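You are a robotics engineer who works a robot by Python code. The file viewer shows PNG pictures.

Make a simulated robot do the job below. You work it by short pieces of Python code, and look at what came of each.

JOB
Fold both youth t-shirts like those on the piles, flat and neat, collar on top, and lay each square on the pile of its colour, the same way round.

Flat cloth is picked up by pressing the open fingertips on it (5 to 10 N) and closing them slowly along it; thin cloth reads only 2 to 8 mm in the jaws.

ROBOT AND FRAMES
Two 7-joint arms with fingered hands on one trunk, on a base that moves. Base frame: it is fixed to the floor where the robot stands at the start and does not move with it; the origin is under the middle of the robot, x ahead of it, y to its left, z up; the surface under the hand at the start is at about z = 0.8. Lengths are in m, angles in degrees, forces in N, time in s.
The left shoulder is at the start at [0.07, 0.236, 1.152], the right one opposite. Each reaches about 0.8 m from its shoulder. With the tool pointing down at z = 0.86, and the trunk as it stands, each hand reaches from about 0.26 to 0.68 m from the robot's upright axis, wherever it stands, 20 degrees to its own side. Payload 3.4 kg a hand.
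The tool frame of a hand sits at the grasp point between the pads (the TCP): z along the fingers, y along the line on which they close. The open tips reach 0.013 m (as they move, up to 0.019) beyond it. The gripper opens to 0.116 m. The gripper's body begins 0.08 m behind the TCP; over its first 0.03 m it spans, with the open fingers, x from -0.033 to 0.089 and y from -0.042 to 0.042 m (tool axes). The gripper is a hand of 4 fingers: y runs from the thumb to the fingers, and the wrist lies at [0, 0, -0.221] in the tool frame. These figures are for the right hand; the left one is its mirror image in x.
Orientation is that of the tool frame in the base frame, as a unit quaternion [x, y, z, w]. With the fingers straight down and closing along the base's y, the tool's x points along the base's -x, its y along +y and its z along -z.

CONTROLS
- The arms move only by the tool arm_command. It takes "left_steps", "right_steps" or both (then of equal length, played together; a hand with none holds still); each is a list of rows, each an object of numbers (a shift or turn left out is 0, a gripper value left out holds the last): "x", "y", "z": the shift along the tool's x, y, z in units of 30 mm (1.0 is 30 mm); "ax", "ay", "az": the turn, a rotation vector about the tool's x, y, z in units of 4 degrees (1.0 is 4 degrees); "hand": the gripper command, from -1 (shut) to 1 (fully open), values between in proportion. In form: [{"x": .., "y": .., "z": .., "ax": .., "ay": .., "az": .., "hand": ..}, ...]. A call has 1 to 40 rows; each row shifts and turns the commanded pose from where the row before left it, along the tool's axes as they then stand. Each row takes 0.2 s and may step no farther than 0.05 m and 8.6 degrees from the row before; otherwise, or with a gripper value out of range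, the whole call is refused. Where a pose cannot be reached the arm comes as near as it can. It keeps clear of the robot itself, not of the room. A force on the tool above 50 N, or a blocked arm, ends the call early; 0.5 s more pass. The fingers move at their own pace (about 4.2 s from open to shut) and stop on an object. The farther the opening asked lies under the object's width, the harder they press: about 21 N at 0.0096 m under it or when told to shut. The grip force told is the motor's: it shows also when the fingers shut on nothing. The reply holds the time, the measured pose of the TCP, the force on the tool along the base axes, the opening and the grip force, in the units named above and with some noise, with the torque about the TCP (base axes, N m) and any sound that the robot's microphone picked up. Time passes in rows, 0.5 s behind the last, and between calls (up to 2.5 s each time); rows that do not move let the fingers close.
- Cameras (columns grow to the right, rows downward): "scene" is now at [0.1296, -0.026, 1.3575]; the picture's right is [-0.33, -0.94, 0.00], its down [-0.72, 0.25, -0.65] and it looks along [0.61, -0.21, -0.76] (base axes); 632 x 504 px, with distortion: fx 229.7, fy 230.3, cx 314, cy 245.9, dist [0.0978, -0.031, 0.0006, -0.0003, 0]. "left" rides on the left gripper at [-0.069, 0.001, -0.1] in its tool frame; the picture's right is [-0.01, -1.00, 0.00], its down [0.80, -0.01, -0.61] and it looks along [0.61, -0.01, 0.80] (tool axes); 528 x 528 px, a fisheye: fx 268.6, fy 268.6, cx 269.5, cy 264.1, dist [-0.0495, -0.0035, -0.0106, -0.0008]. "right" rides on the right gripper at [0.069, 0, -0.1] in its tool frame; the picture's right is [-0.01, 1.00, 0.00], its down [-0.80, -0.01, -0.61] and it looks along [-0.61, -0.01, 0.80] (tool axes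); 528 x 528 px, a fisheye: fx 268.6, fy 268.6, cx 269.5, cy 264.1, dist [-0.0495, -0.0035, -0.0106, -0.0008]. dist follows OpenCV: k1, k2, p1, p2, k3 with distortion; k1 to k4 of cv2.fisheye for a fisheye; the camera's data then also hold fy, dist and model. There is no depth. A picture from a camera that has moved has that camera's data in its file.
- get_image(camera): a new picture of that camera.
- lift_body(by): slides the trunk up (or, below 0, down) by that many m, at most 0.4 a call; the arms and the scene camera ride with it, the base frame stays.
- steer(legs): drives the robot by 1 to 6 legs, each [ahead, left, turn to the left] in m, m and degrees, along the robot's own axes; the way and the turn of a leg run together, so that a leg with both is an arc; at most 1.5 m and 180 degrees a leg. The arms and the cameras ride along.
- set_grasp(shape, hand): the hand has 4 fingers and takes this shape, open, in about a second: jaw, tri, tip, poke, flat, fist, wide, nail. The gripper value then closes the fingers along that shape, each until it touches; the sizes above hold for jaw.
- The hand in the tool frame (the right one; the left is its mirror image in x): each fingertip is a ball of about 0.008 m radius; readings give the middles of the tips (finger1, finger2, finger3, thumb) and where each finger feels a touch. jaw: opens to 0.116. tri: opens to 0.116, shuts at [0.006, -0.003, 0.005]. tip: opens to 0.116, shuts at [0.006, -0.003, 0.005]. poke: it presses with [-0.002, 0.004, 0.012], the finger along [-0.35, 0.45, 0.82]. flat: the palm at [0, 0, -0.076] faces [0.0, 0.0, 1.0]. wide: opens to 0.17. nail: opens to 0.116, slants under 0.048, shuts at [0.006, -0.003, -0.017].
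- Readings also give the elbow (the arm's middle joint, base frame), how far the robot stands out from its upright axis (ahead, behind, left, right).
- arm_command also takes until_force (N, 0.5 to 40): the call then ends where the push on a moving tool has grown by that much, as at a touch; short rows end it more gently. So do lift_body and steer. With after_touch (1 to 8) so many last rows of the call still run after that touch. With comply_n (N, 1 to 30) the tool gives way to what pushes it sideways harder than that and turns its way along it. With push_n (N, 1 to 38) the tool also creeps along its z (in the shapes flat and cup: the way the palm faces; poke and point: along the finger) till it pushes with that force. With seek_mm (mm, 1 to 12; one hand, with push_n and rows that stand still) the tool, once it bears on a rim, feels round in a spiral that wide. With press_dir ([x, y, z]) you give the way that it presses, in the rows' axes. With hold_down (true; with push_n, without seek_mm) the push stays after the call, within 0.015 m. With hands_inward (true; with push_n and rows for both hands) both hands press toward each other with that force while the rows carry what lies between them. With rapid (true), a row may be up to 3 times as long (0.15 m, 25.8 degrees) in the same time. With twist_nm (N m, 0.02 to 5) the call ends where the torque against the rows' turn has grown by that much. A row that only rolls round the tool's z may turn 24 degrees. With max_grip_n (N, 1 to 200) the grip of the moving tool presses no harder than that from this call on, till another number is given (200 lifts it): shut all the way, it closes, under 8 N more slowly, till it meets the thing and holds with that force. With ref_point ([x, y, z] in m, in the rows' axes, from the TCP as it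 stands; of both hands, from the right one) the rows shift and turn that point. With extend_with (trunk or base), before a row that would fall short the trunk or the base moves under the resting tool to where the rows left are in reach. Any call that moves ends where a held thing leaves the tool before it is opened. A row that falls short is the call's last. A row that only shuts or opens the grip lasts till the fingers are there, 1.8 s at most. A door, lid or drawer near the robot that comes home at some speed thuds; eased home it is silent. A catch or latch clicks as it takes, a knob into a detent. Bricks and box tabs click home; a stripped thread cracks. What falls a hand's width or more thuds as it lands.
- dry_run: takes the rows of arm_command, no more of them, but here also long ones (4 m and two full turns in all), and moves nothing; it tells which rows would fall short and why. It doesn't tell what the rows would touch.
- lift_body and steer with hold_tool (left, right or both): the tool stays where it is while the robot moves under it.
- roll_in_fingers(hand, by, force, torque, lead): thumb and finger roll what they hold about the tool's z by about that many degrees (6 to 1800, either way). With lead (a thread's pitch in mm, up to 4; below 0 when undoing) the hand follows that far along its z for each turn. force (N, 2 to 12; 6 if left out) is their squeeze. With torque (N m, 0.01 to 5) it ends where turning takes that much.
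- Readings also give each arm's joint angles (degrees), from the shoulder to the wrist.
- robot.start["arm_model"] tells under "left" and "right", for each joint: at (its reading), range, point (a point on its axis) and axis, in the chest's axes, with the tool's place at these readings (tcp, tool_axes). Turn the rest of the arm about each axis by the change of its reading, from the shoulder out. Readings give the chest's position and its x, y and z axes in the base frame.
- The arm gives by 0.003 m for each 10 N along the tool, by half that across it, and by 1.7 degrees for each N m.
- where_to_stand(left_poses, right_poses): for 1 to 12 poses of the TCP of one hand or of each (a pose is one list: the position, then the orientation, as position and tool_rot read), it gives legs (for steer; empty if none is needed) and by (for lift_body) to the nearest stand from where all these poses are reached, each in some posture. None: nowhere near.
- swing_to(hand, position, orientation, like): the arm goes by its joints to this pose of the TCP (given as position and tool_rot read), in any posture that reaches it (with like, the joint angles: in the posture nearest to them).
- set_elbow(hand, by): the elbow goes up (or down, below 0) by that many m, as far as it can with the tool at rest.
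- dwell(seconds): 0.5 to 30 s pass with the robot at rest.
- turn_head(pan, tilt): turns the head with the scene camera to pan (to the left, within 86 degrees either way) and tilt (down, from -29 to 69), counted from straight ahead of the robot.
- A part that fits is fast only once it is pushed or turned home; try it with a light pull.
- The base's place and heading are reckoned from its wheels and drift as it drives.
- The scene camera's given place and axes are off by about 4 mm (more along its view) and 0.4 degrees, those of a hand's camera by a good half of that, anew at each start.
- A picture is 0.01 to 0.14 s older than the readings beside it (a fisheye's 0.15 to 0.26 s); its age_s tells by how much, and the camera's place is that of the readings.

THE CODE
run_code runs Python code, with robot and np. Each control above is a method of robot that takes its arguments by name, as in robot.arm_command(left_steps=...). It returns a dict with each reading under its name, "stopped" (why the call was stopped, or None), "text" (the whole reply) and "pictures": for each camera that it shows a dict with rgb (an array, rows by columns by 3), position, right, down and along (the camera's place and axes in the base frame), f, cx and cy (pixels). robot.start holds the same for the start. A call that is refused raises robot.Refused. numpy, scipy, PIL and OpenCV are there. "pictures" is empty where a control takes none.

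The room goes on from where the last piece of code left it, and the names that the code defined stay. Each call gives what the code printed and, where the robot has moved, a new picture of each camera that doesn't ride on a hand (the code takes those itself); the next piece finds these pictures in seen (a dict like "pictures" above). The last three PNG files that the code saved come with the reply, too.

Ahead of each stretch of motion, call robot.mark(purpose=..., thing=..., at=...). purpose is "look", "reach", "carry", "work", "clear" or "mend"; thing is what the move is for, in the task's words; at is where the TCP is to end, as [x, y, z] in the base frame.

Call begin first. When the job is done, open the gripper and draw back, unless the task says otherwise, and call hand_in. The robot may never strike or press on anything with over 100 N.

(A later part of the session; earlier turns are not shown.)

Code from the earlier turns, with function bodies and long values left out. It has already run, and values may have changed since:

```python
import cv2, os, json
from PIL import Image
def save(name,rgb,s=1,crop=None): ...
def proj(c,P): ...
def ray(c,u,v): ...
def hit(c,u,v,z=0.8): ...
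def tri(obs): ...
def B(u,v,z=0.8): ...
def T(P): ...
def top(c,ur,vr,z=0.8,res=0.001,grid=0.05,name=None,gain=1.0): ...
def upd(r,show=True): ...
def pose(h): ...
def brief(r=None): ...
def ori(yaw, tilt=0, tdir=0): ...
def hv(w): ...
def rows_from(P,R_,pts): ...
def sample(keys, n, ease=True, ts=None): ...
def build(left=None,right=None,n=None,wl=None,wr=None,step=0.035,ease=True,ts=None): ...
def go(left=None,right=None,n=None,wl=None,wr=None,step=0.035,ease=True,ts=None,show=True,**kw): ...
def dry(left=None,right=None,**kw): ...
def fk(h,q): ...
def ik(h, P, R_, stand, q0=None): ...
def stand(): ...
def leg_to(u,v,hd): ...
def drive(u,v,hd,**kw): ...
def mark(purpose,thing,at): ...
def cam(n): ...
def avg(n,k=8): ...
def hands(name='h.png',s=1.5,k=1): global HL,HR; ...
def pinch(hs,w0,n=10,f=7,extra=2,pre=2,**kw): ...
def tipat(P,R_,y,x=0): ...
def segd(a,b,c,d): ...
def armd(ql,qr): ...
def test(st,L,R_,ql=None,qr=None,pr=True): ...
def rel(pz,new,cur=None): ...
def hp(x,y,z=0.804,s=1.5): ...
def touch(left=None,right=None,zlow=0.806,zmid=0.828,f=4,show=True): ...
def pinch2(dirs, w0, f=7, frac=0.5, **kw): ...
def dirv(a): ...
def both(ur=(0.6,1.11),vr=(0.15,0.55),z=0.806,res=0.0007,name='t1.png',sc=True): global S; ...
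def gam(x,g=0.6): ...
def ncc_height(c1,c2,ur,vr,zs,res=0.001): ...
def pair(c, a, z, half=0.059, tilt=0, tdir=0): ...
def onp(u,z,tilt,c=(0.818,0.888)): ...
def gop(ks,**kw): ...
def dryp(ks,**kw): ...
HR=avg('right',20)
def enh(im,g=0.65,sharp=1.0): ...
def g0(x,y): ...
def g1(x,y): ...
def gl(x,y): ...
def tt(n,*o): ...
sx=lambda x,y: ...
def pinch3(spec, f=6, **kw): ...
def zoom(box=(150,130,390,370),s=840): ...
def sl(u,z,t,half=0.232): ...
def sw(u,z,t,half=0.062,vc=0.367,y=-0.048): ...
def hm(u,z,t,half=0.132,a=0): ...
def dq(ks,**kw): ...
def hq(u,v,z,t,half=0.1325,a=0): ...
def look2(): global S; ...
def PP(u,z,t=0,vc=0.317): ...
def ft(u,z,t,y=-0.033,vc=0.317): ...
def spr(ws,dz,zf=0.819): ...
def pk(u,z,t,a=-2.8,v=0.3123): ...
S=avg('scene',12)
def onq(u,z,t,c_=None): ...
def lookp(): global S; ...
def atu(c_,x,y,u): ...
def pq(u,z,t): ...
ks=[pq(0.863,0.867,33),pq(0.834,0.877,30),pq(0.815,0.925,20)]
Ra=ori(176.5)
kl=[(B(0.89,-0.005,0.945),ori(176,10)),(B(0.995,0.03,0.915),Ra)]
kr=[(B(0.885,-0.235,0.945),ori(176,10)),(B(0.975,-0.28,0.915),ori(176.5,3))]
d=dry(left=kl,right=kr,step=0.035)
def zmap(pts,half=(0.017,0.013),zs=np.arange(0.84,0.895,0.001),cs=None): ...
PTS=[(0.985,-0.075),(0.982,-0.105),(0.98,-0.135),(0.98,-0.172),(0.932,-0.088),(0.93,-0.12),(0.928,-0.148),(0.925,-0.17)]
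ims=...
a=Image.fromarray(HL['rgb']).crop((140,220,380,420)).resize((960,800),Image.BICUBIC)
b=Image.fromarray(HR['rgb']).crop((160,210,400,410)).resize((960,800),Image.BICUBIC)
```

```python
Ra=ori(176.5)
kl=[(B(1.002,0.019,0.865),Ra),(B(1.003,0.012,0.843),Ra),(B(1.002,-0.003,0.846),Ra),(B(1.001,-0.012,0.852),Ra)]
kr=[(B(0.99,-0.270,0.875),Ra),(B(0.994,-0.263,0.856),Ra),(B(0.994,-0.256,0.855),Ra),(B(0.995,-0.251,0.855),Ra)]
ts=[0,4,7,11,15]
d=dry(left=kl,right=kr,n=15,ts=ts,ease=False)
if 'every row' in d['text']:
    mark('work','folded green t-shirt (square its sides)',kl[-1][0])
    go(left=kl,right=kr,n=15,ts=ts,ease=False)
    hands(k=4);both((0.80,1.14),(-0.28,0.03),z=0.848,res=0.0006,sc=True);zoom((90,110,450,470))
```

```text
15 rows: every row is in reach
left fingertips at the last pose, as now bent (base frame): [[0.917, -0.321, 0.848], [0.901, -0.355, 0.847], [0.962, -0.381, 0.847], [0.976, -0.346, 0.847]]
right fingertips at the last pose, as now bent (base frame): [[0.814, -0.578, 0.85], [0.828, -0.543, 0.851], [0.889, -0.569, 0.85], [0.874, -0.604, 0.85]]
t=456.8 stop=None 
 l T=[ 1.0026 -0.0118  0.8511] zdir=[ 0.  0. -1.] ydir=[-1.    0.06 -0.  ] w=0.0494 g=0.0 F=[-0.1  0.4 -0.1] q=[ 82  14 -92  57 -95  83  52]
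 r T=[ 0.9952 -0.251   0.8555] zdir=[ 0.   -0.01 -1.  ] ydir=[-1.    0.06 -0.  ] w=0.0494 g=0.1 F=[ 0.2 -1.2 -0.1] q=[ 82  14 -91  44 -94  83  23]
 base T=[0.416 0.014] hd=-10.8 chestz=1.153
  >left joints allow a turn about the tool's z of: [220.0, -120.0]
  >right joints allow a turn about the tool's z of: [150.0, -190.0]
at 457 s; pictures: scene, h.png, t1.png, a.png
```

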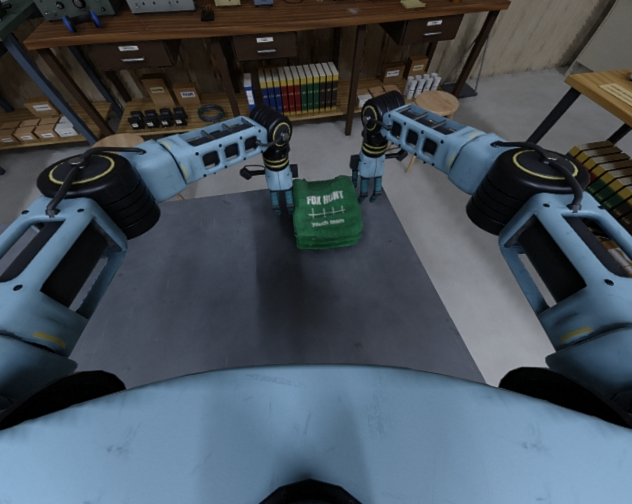

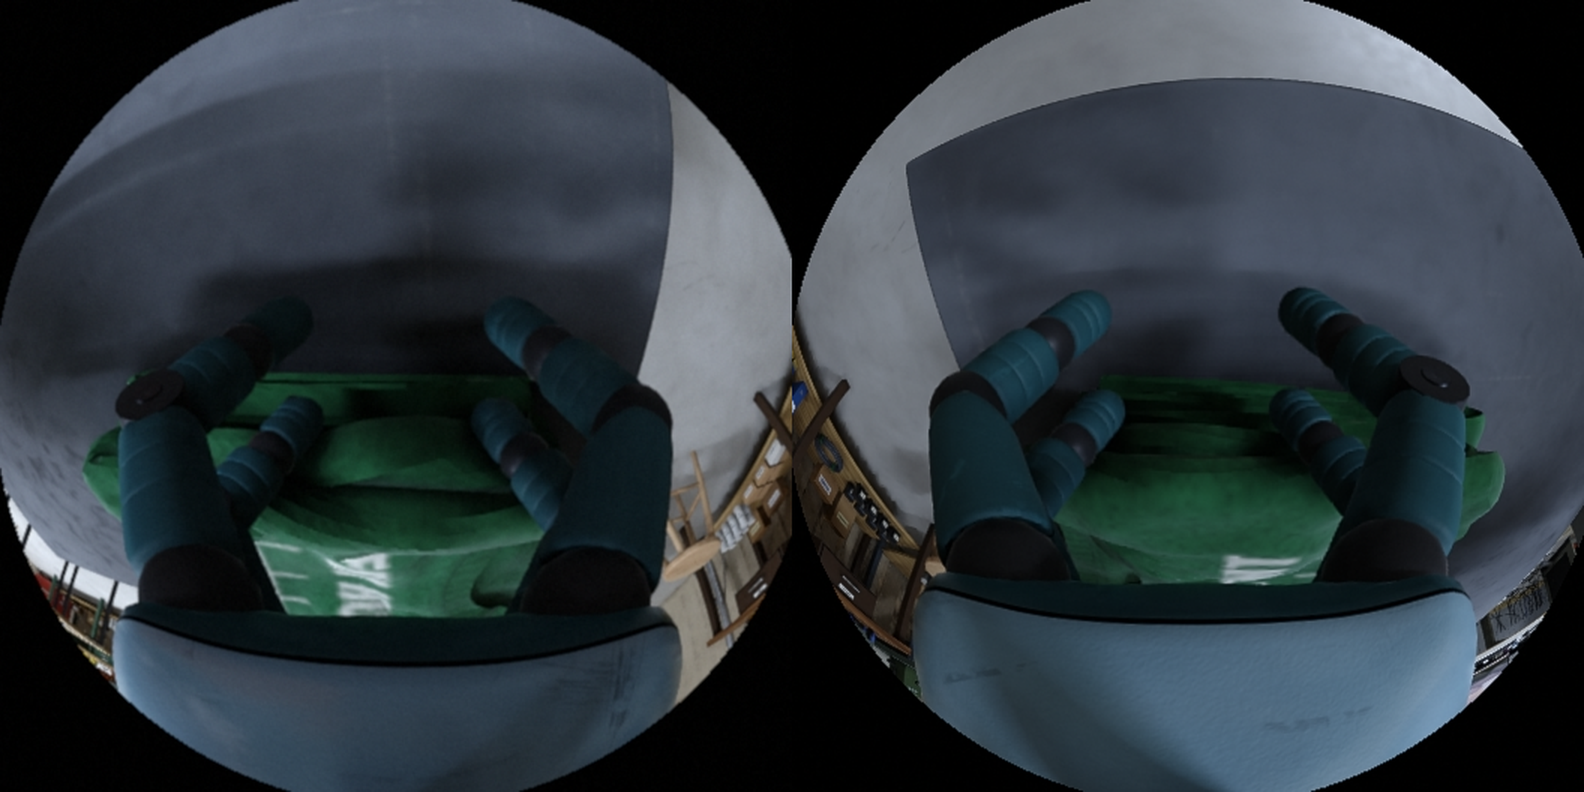

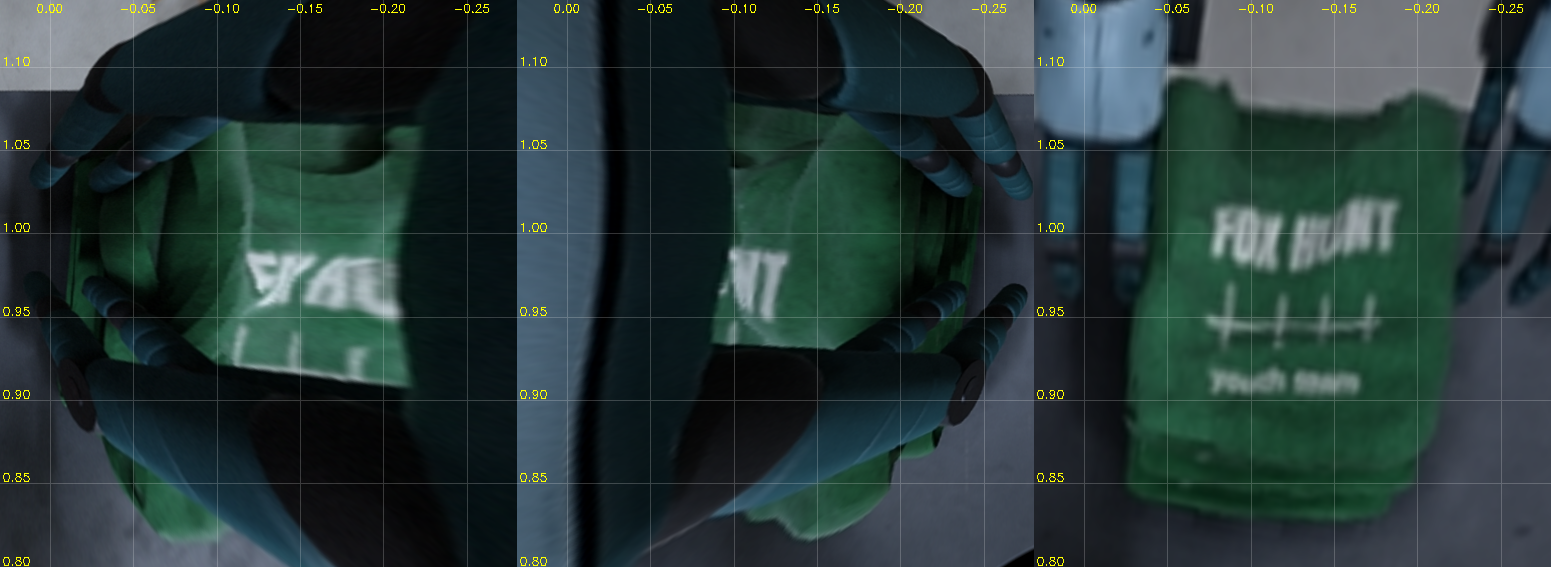

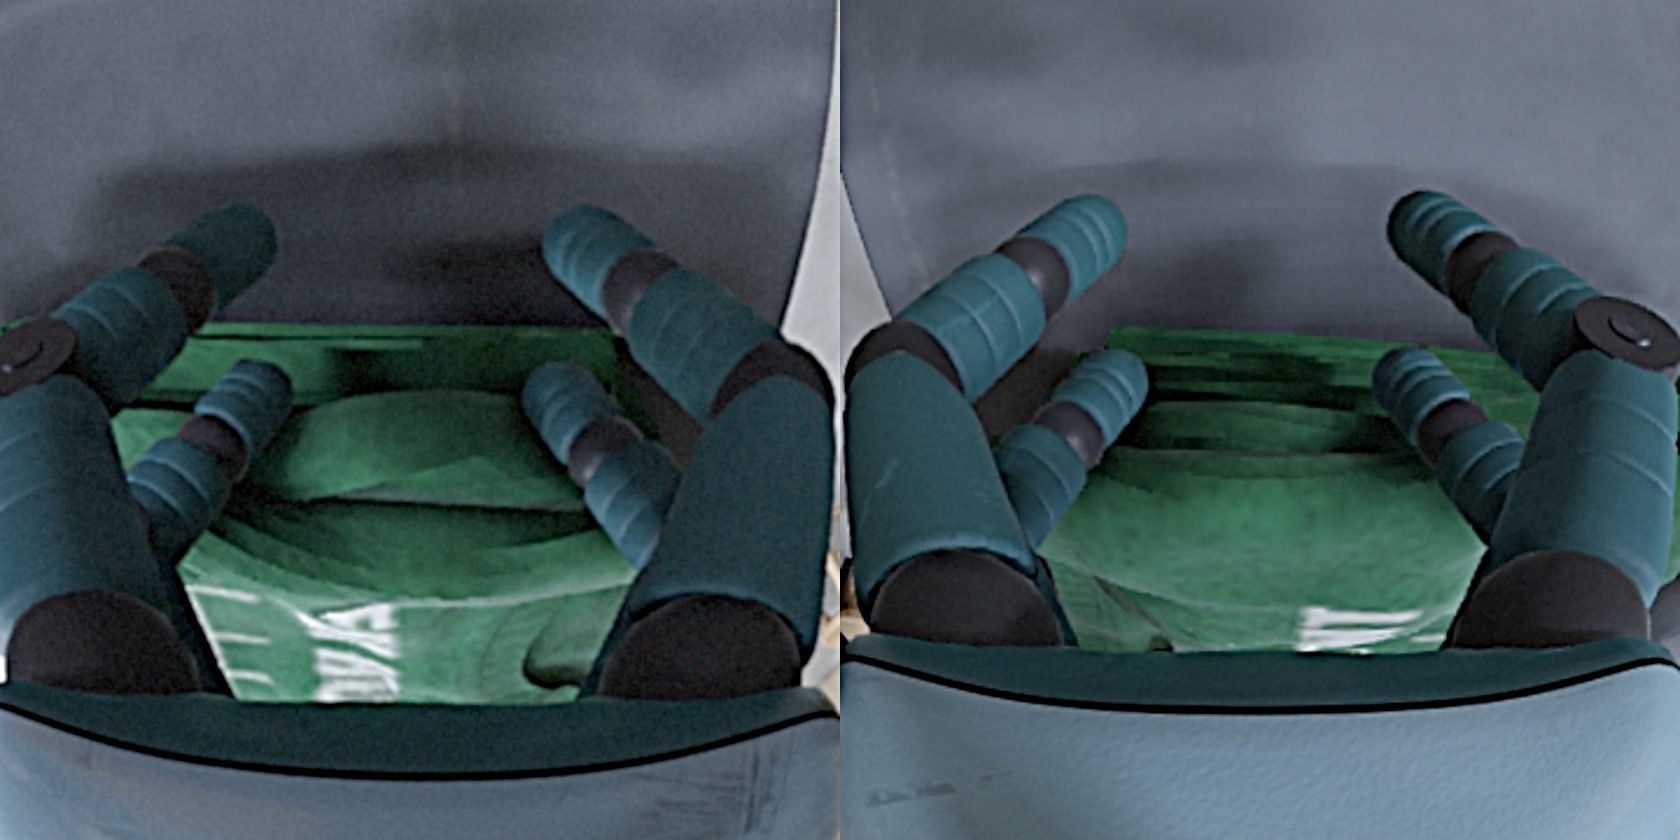

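```python
kl=[(B(1.002,-0.001,0.858),Ra),(B(1.003,-0.008,0.905),Ra),(B(1.003,-0.055,0.916),Ra),(B(1.003,-0.072,0.898),Ra)]
kr=[(B(0.995,-0.259,0.861),Ra),(B(0.995,-0.255,0.905),Ra),(B(0.996,-0.208,0.916),Ra),(B(0.996,-0.191,0.898),Ra)]
d=dry(left=kl,right=kr,n=12,ts=[0,2,6,9.5,12])
if 'every row' in d['text']:
    mark('work','folded green t-shirt (pat flat)',B(1.003,-0.072,0.855))
    r=go(left=kl,right=kr,n=12,ts=[0,2,6,9.5,12],show=False);print(r['stopped'])
    if r['stopped'] is None:
        r=go(left=[(B(1.003,-0.072,0.845),Ra)],right=[(B(0.996,-0.191,0.845),Ra)],step=0.007,ease=False,until_force=6)
        hands(k=3);both((0.80,1.14),(-0.28,0.03),z=0.85,res=0.0006,sc=True);zoom((90,110,450,470))
```

```text
12 rows: every row is in reach
left fingertips at the last pose, as now bent (base frame): [[0.897, -0.377, 0.895], [0.881, -0.412, 0.894], [0.941, -0.438, 0.894], [0.956, -0.403, 0.894]]
right fingertips at the last pose, as now bent (base frame): [[0.835, -0.522, 0.893], [0.85, -0.487, 0.894], [0.91, -0.513, 0.893], [0.895, -0.548, 0.893]]
None
t=462.8 stop=stopped in row 7 (right hand): the force on the tool changed by as much as was asked; the commanded pose now lies on the row's line, as far along as the tool got 
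 l T=[ 1.0027 -0.072   0.8652] zdir=[-0. -0. -1.] ydir=[-1.    0.06  0.  ] w=0.0491 g=0.1 F=[-0.2  0.2  3.5] q=[ 83  -1 -91  39 -94  84  48]
 r T=[ 0.9964 -0.1915  0.8657] zdir=[-0. -0. -1.] ydir=[-1.    0.06  0.  ] w=0.0500 g=0.1 F=[ 0.2 -1.   4.3] q=[ 83   7 -90  42 -94  84  28]
 base T=[0.416 0.014] hd=-10.8 chestz=1.153
  >left joints allow a turn about the tool's z of: [220.0, -120.0]
  >right joints allow a turn about the tool's z of: [140.0, -200.0]
  >stopped in row 7 (right hand): the force on the tool changed by as much as was asked; the commanded pose now lies on the row's line, as far along as the tool got
at 463 s; pictures: scene, h.png, t1.png, a.png
```

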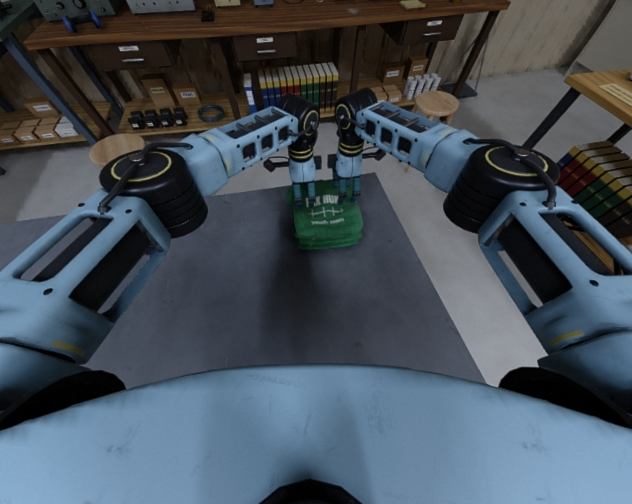

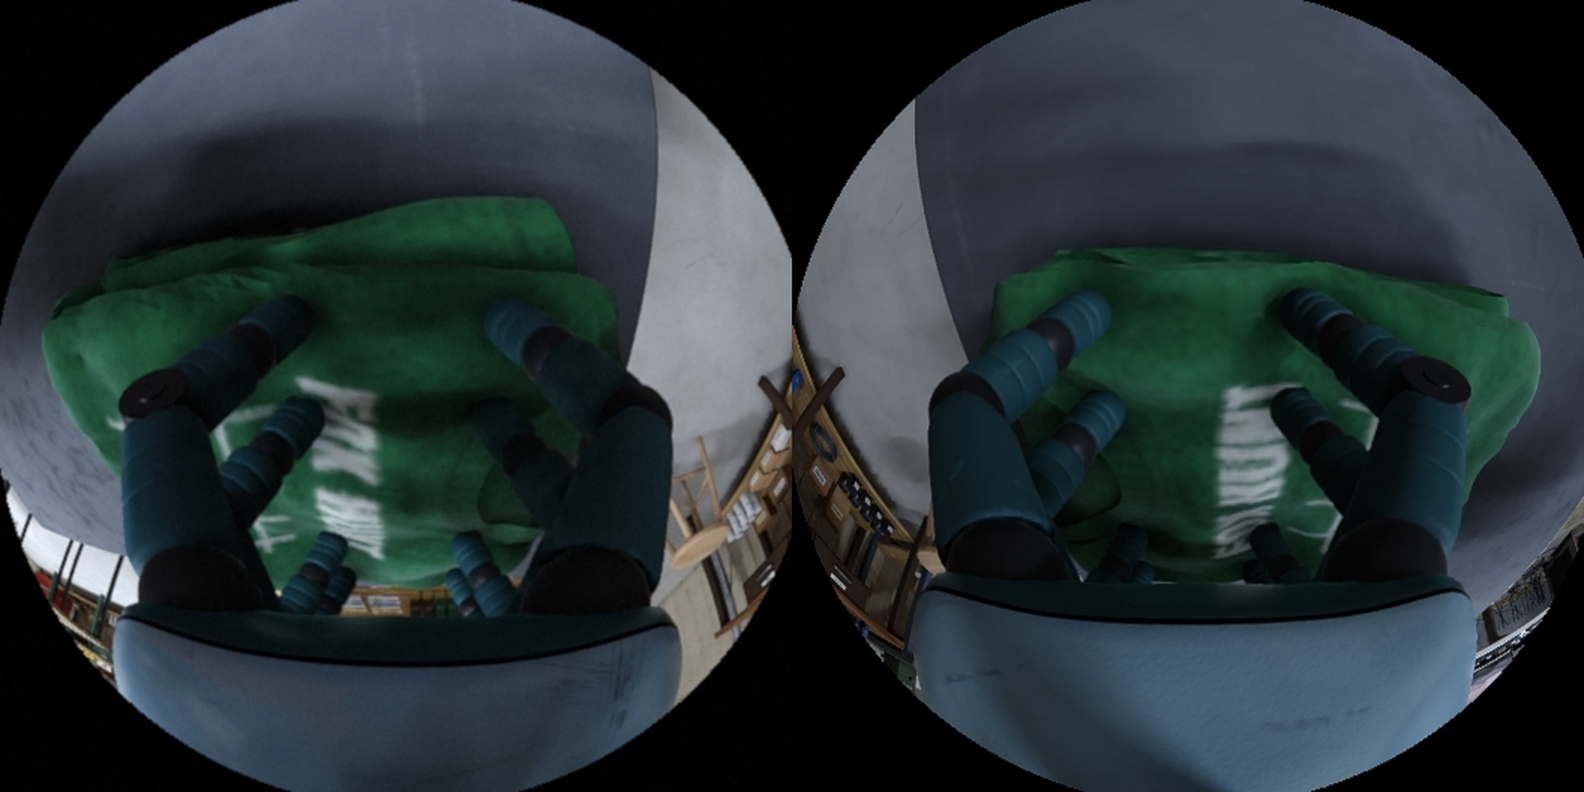

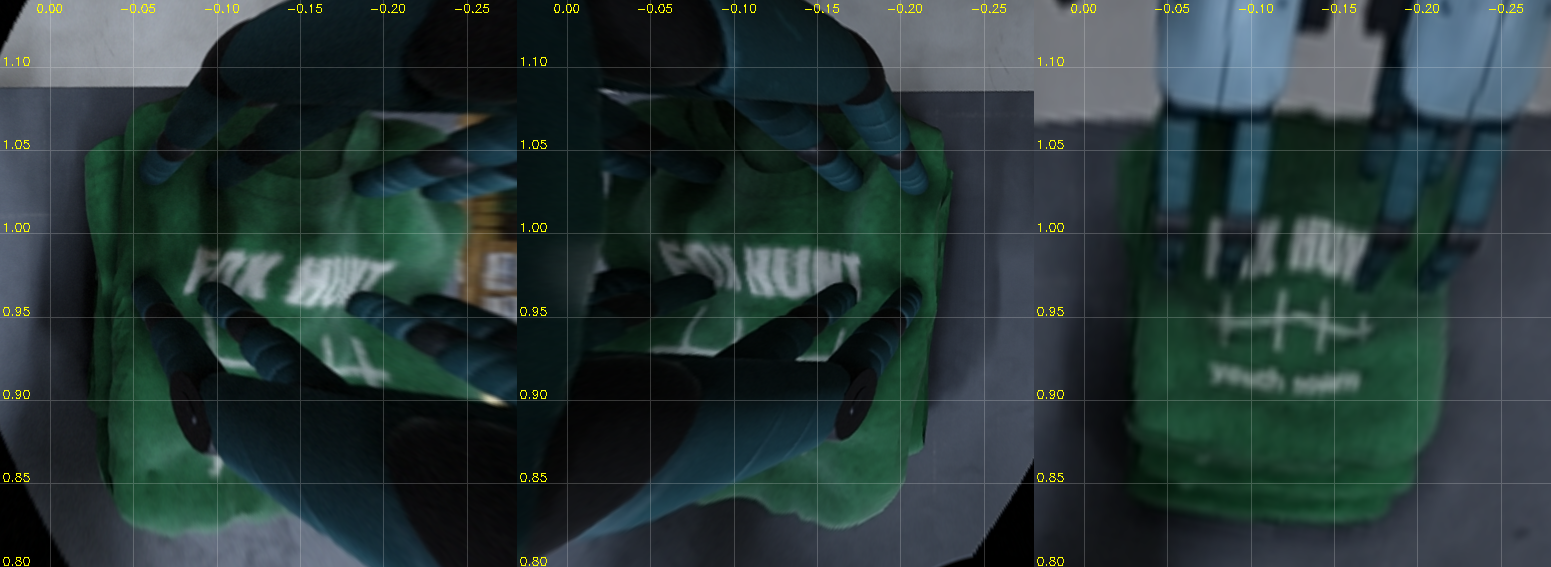

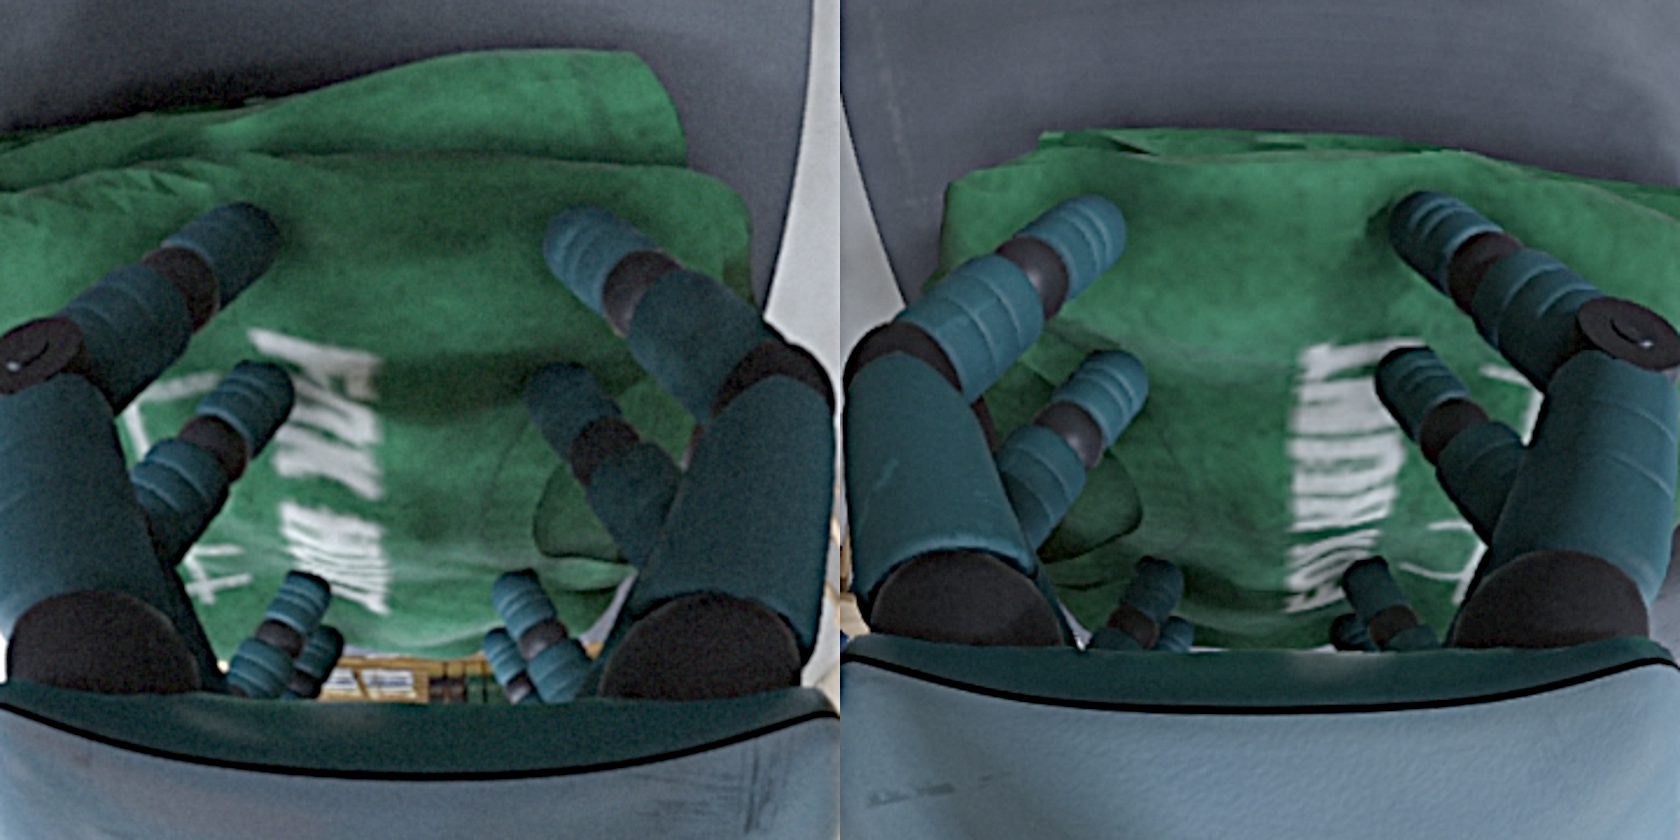

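```python
kl=[(B(1.003,-0.07,0.895),Ra),(B(0.995,-0.03,0.935),Ra),(B(0.975,0.02,0.95),Ra)]
kr=[(B(0.996,-0.193,0.895),Ra),(B(0.985,-0.23,0.935),Ra),(B(0.96,-0.275,0.95),Ra)]
b=build(kl,kr,n=10,ts=[0,4,7,10])
for h in('left_steps','right_steps'): b[h][4]['hand']=hv(0.09)
t=robot.dry_run(**b)['text'];print(t[:100])
if 'every row' in t:
    mark('clear','folded green t-shirt',kl[-1][0])
    upd(robot.arm_command(**b))
    hands(k=6);both((0.80,1.14),(-0.28,0.03),z=0.865,res=0.0006,sc=True);zoom((90,110,450,470))
    Image.fromarray(enh(Image.fromarray(S['rgb']).crop((265,160,385,260)).resize((1200,1000),Image.BICUBIC))).save('s.png')
    for o in zmap(PTS): print(o)
```

```text
every row is in reach
left fingertips at the last pose, as now bent (base frame): [[0.901, -0.282, 0
t=465.9 stop=None 
 l T=[0.974  0.0198 0.9498] zdir=[ 0.    0.01 -1.  ] ydir=[-1.    0.06 -0.  ] w=0.0913 g=0.1 F=[ 0.2 -0.3 -0.1] q=[ 91  26 -88  76 -90  93  59]
 r T=[ 0.9586 -0.2741  0.9484] zdir=[ 0.01  0.   -1.  ] ydir=[-1.    0.06 -0.01] w=0.0899 g=0.0 F=[ 0.5 -1.   0.8] q=[ 91  28 -87  66 -91  92  30]
 base T=[0.416 0.014] hd=-10.8 chestz=1.153
  >left joints allow a turn about the tool's z of: [230.0, -110.0]
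  >right joints allow a turn about the tool's z of: [140.0, -200.0]
(0.985, -0.075, np.float64(0.87), 0.86, -5)
(0.982, -0.105, np.float64(0.871), 0.72, -4)
(0.98, -0.135, np.float64(0.894), 0.85, -3)
(0.98, -0.172, np.float64(0.874), 0.89, -4)
(0.932, -0.088, np.float64(0.862), 0.85, -5)
(0.93, -0.12, np.float64(0.884), 0.85, -6)
(0.928, -0.148, np.float64(0.863), 0.85, -5)
(0.925, -0.17, np.float64(0.865), 0.73, -5)
at 466 s; pictures: scene, t1.png, a.png, s.png
```

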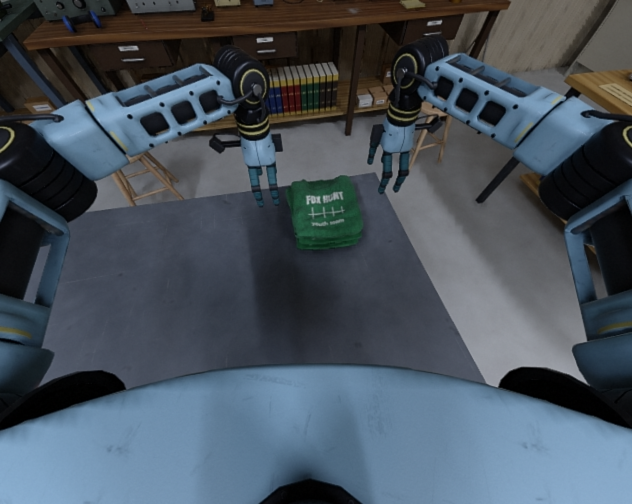

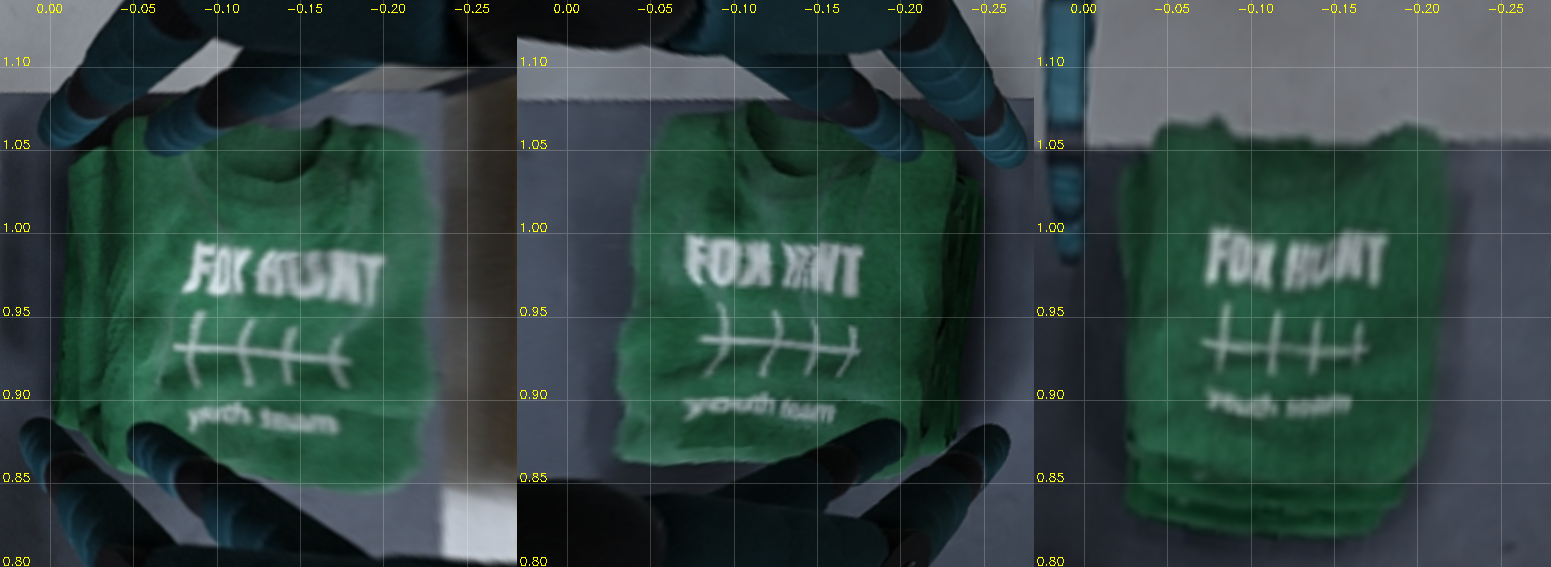

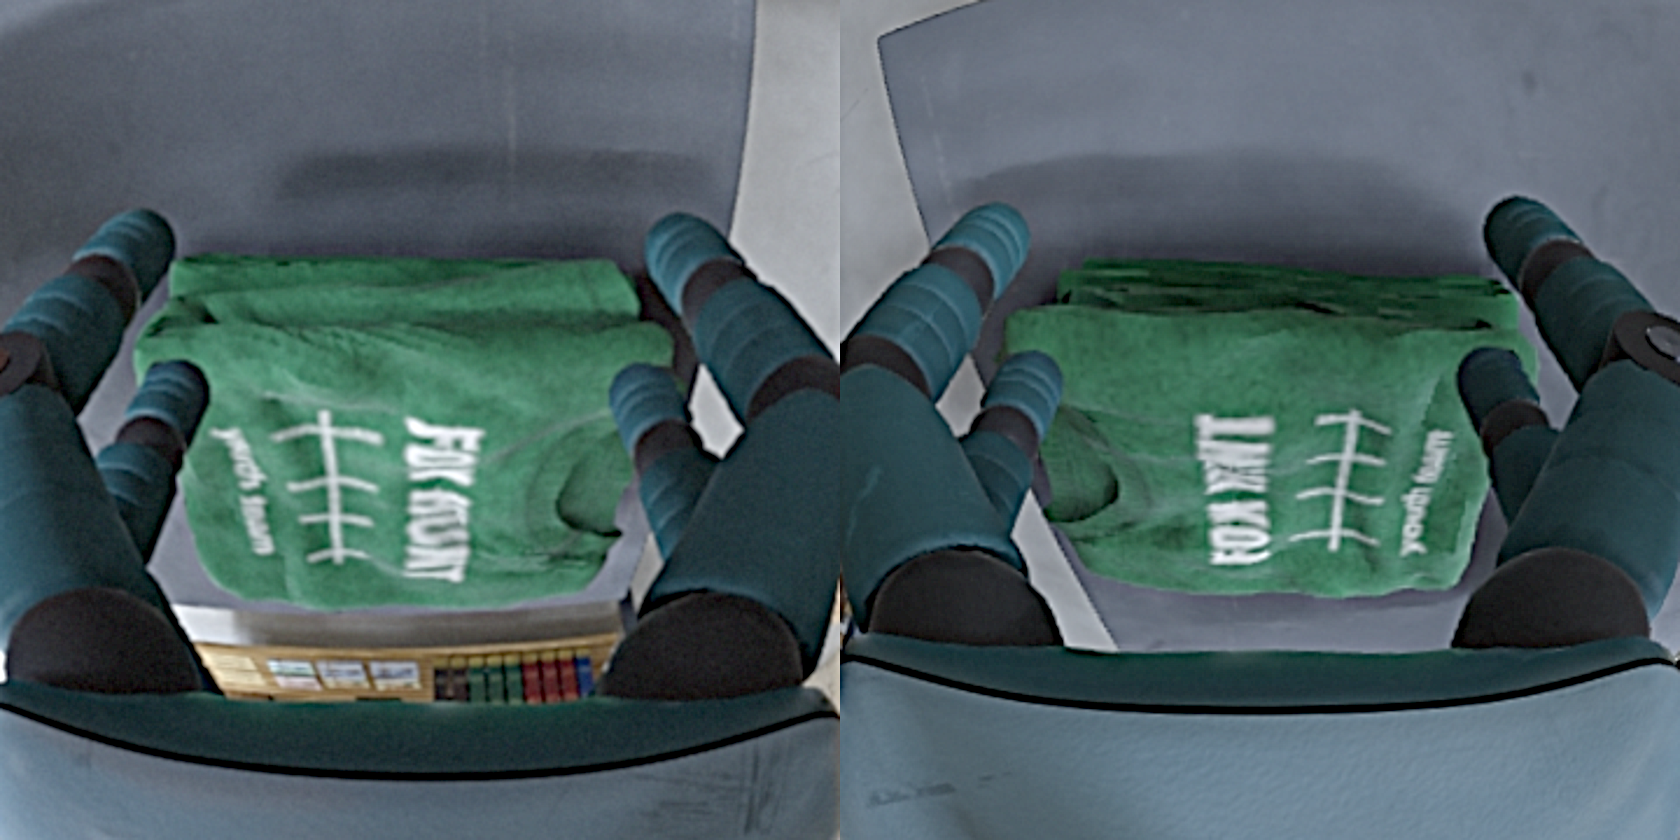

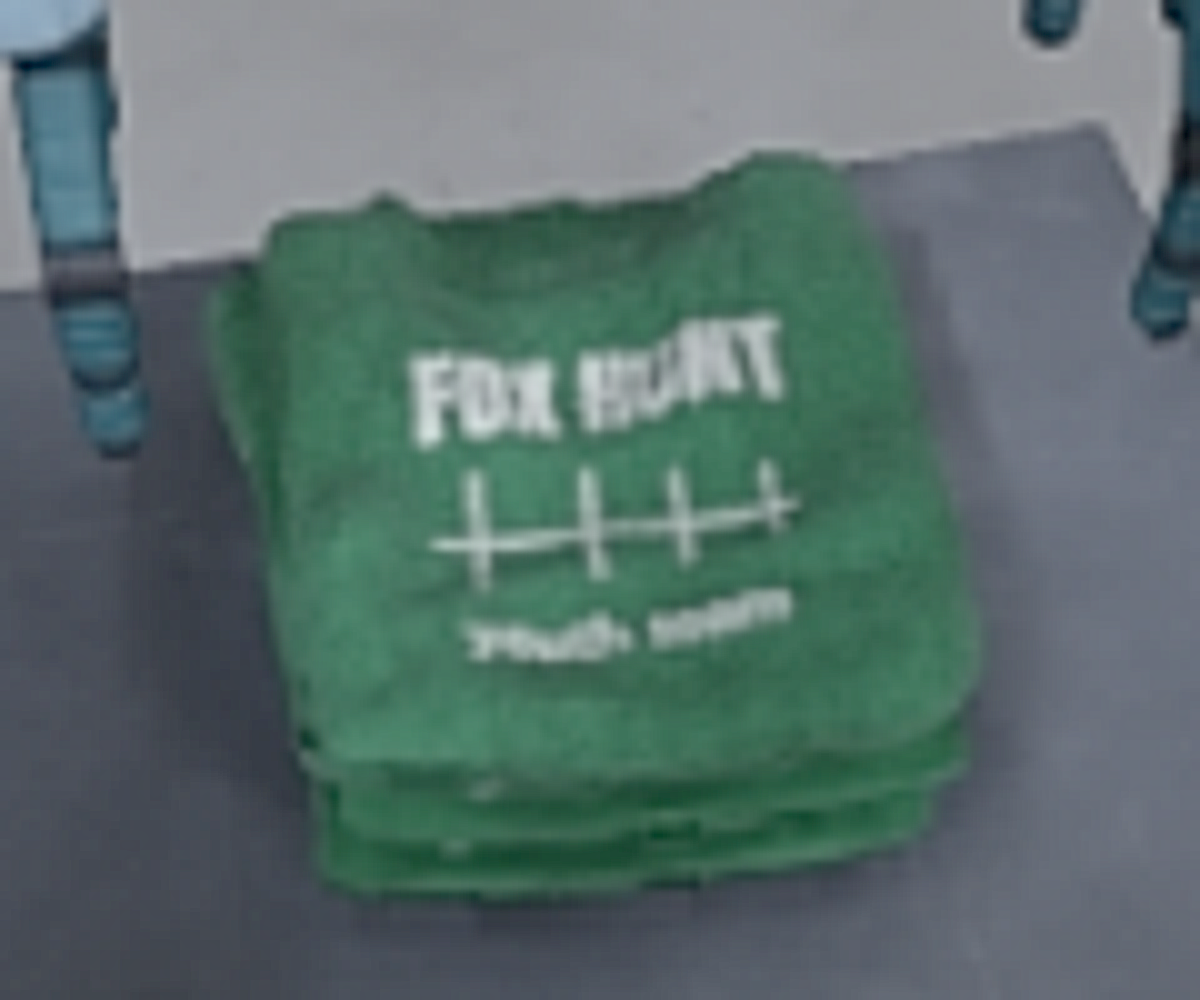

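```python
from PIL import Image
r=robot.get_image(camera='scene')
p=r['pictures']['scene']
Image.fromarray(p['rgb']).resize((1264,1008),Image.LANCZOS).save('s.png')
print(r['text'])
```

```text
taken
at 466 s; pictures: s.png
```

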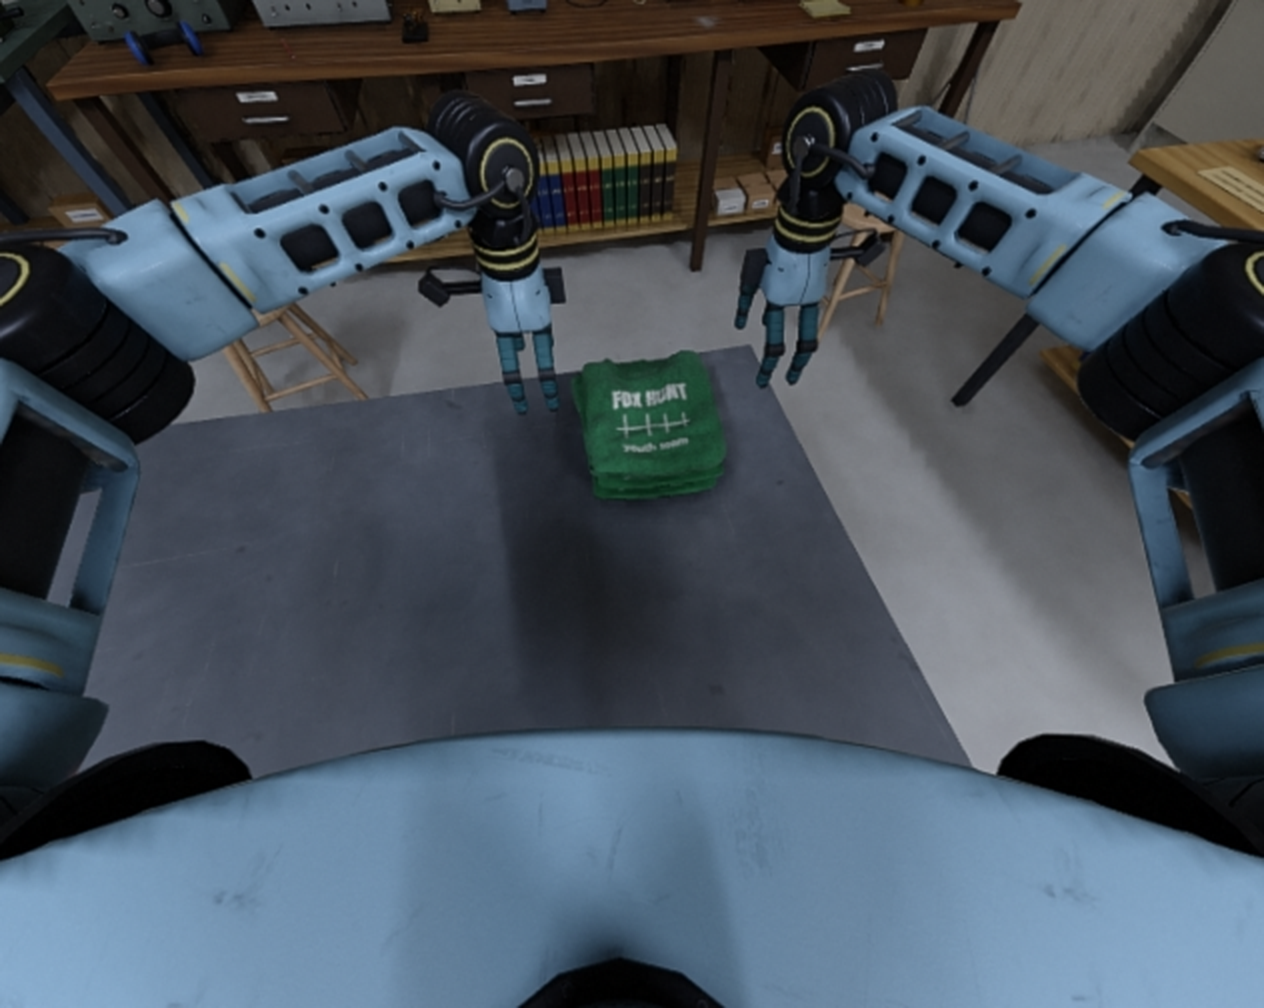

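```python
L=[(B(0.86,0.12,0.99),ori(174))];Rr=[(B(0.80,-0.29,0.99),ori(174))]
dry(left=L,right=Rr,wl=0.116,wr=0.116)
```

```text
6 rows: every row is in reach
left fingertips at the last pose, as now bent (base frame): [[0.811, -0.139, 0.985], [0.794, -0.173, 0.985], [0.89, -0.219, 0.985], [0.906, -0.186, 0.984]]
right fingertips at the last pose, as now bent (base frame): [[0.599, -0.538, 0.985], [0.616, -0.504, 0.985], [0.711, -0.55, 0.985], [0.695, -0.583, 0.985]]
at 466 s; pictures: scene
```

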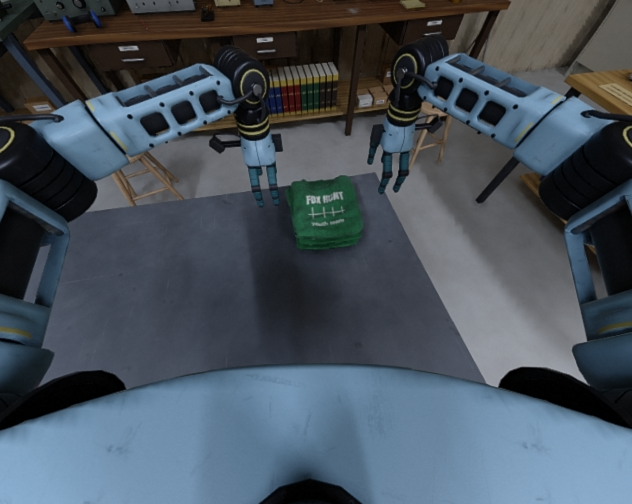

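```python
mark('clear','green t-shirt on its pile',B(0.86,0.12,0.99))
r=go(left=L,right=Rr,wl=0.116,wr=0.116)
ims=[robot.get_image(camera=c)['pictures'][c]['rgb'] for c in ('left','right')]
Image.fromarray(np.hstack(ims)).save('h.png')
p=robot.get_image(camera='scene')['pictures']['scene']
Image.fromarray(p['rgb']).resize((1264,1008),Image.LANCZOS).save('s.png')
```

```text
t=467.8 stop=None 
 l T=[0.8601 0.1206 0.9898] zdir=[ 0.   -0.01 -1.  ] ydir=[-0.99  0.1  -0.  ] w=0.1161 g=0.0 F=[ 0.  -0.3  0.2] q=[ 93  55 -82 117 -84  98  68]
 r T=[ 0.801  -0.2895  0.9903] zdir=[ 0.  0. -1.] ydir=[-0.99  0.11 -0.  ] w=0.1158 g=0.0 F=[ 0.8 -1.1  1. ] q=[ 93  58 -82 113 -85  98  50]
 base T=[0.416 0.014] hd=-10.8 chestz=1.153
  >left joints allow a turn about the tool's z of: [240.0, -100.0]
  >right joints allow a turn about the tool's z of: [120.0, -220.0]
at 468 s; pictures: scene, h.png, s.png
```

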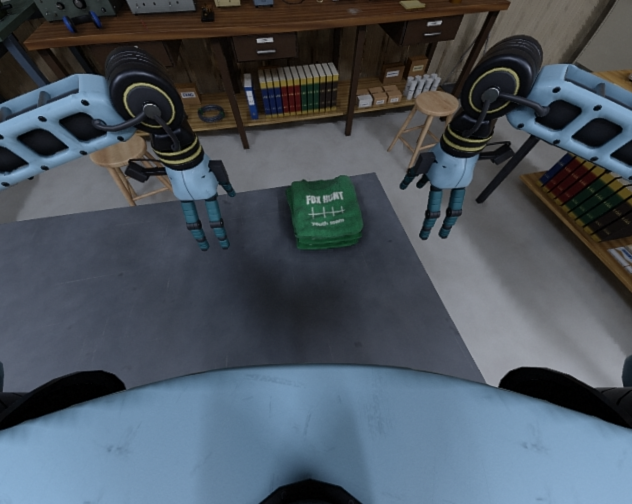

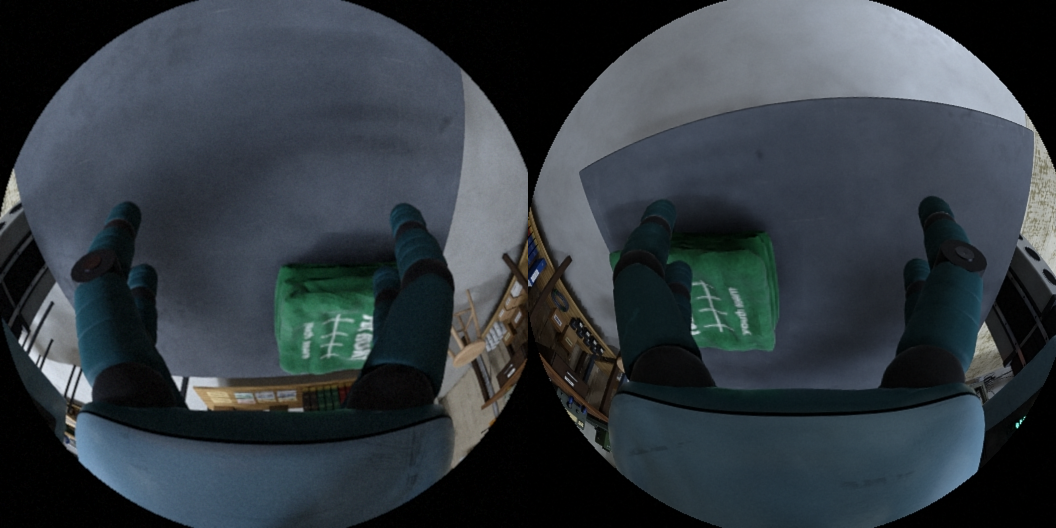

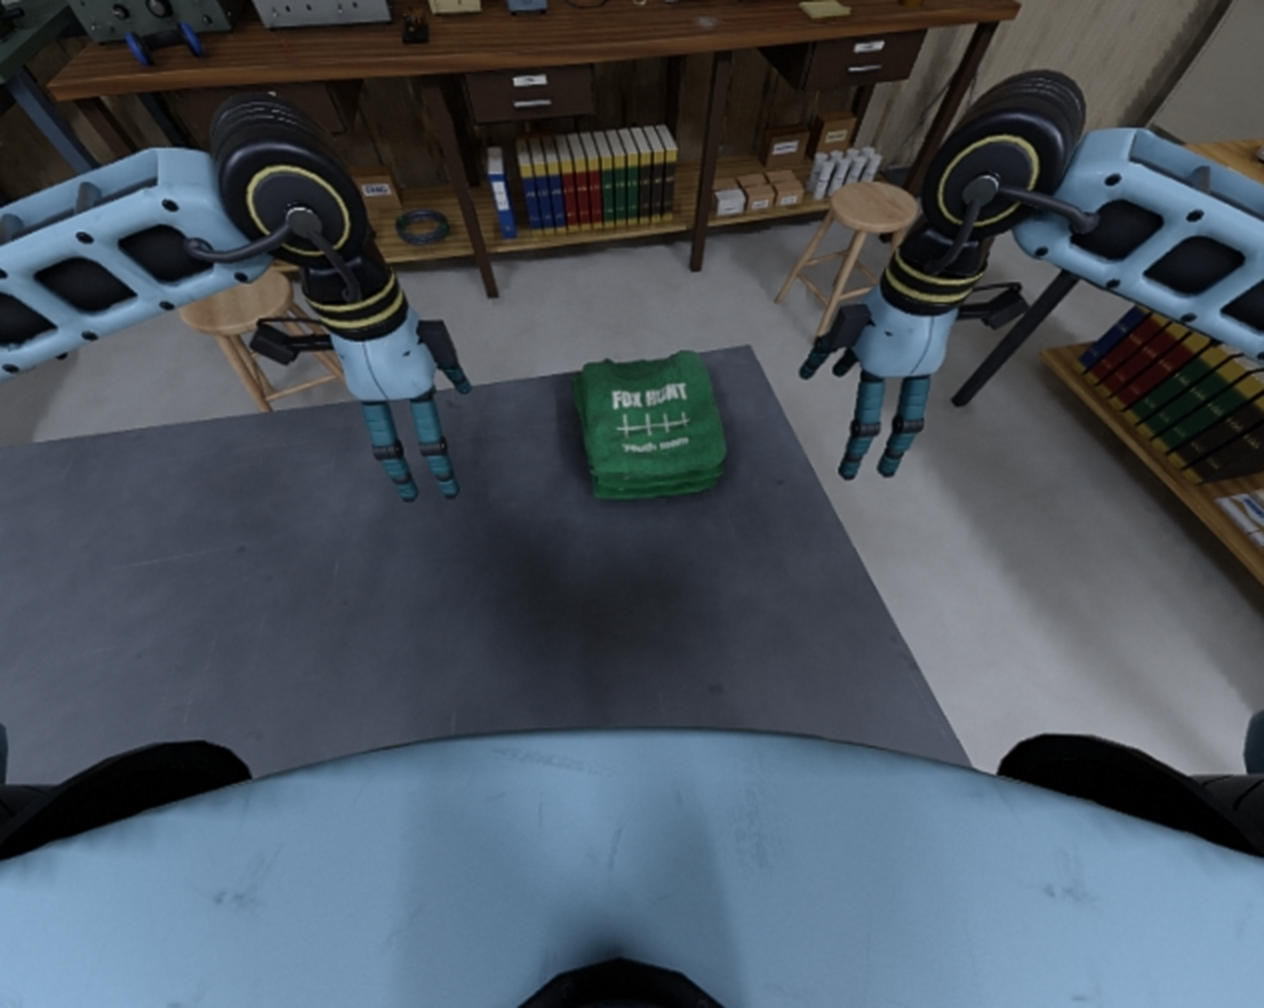

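Request:
hand_in()

```text
Handed in.
```

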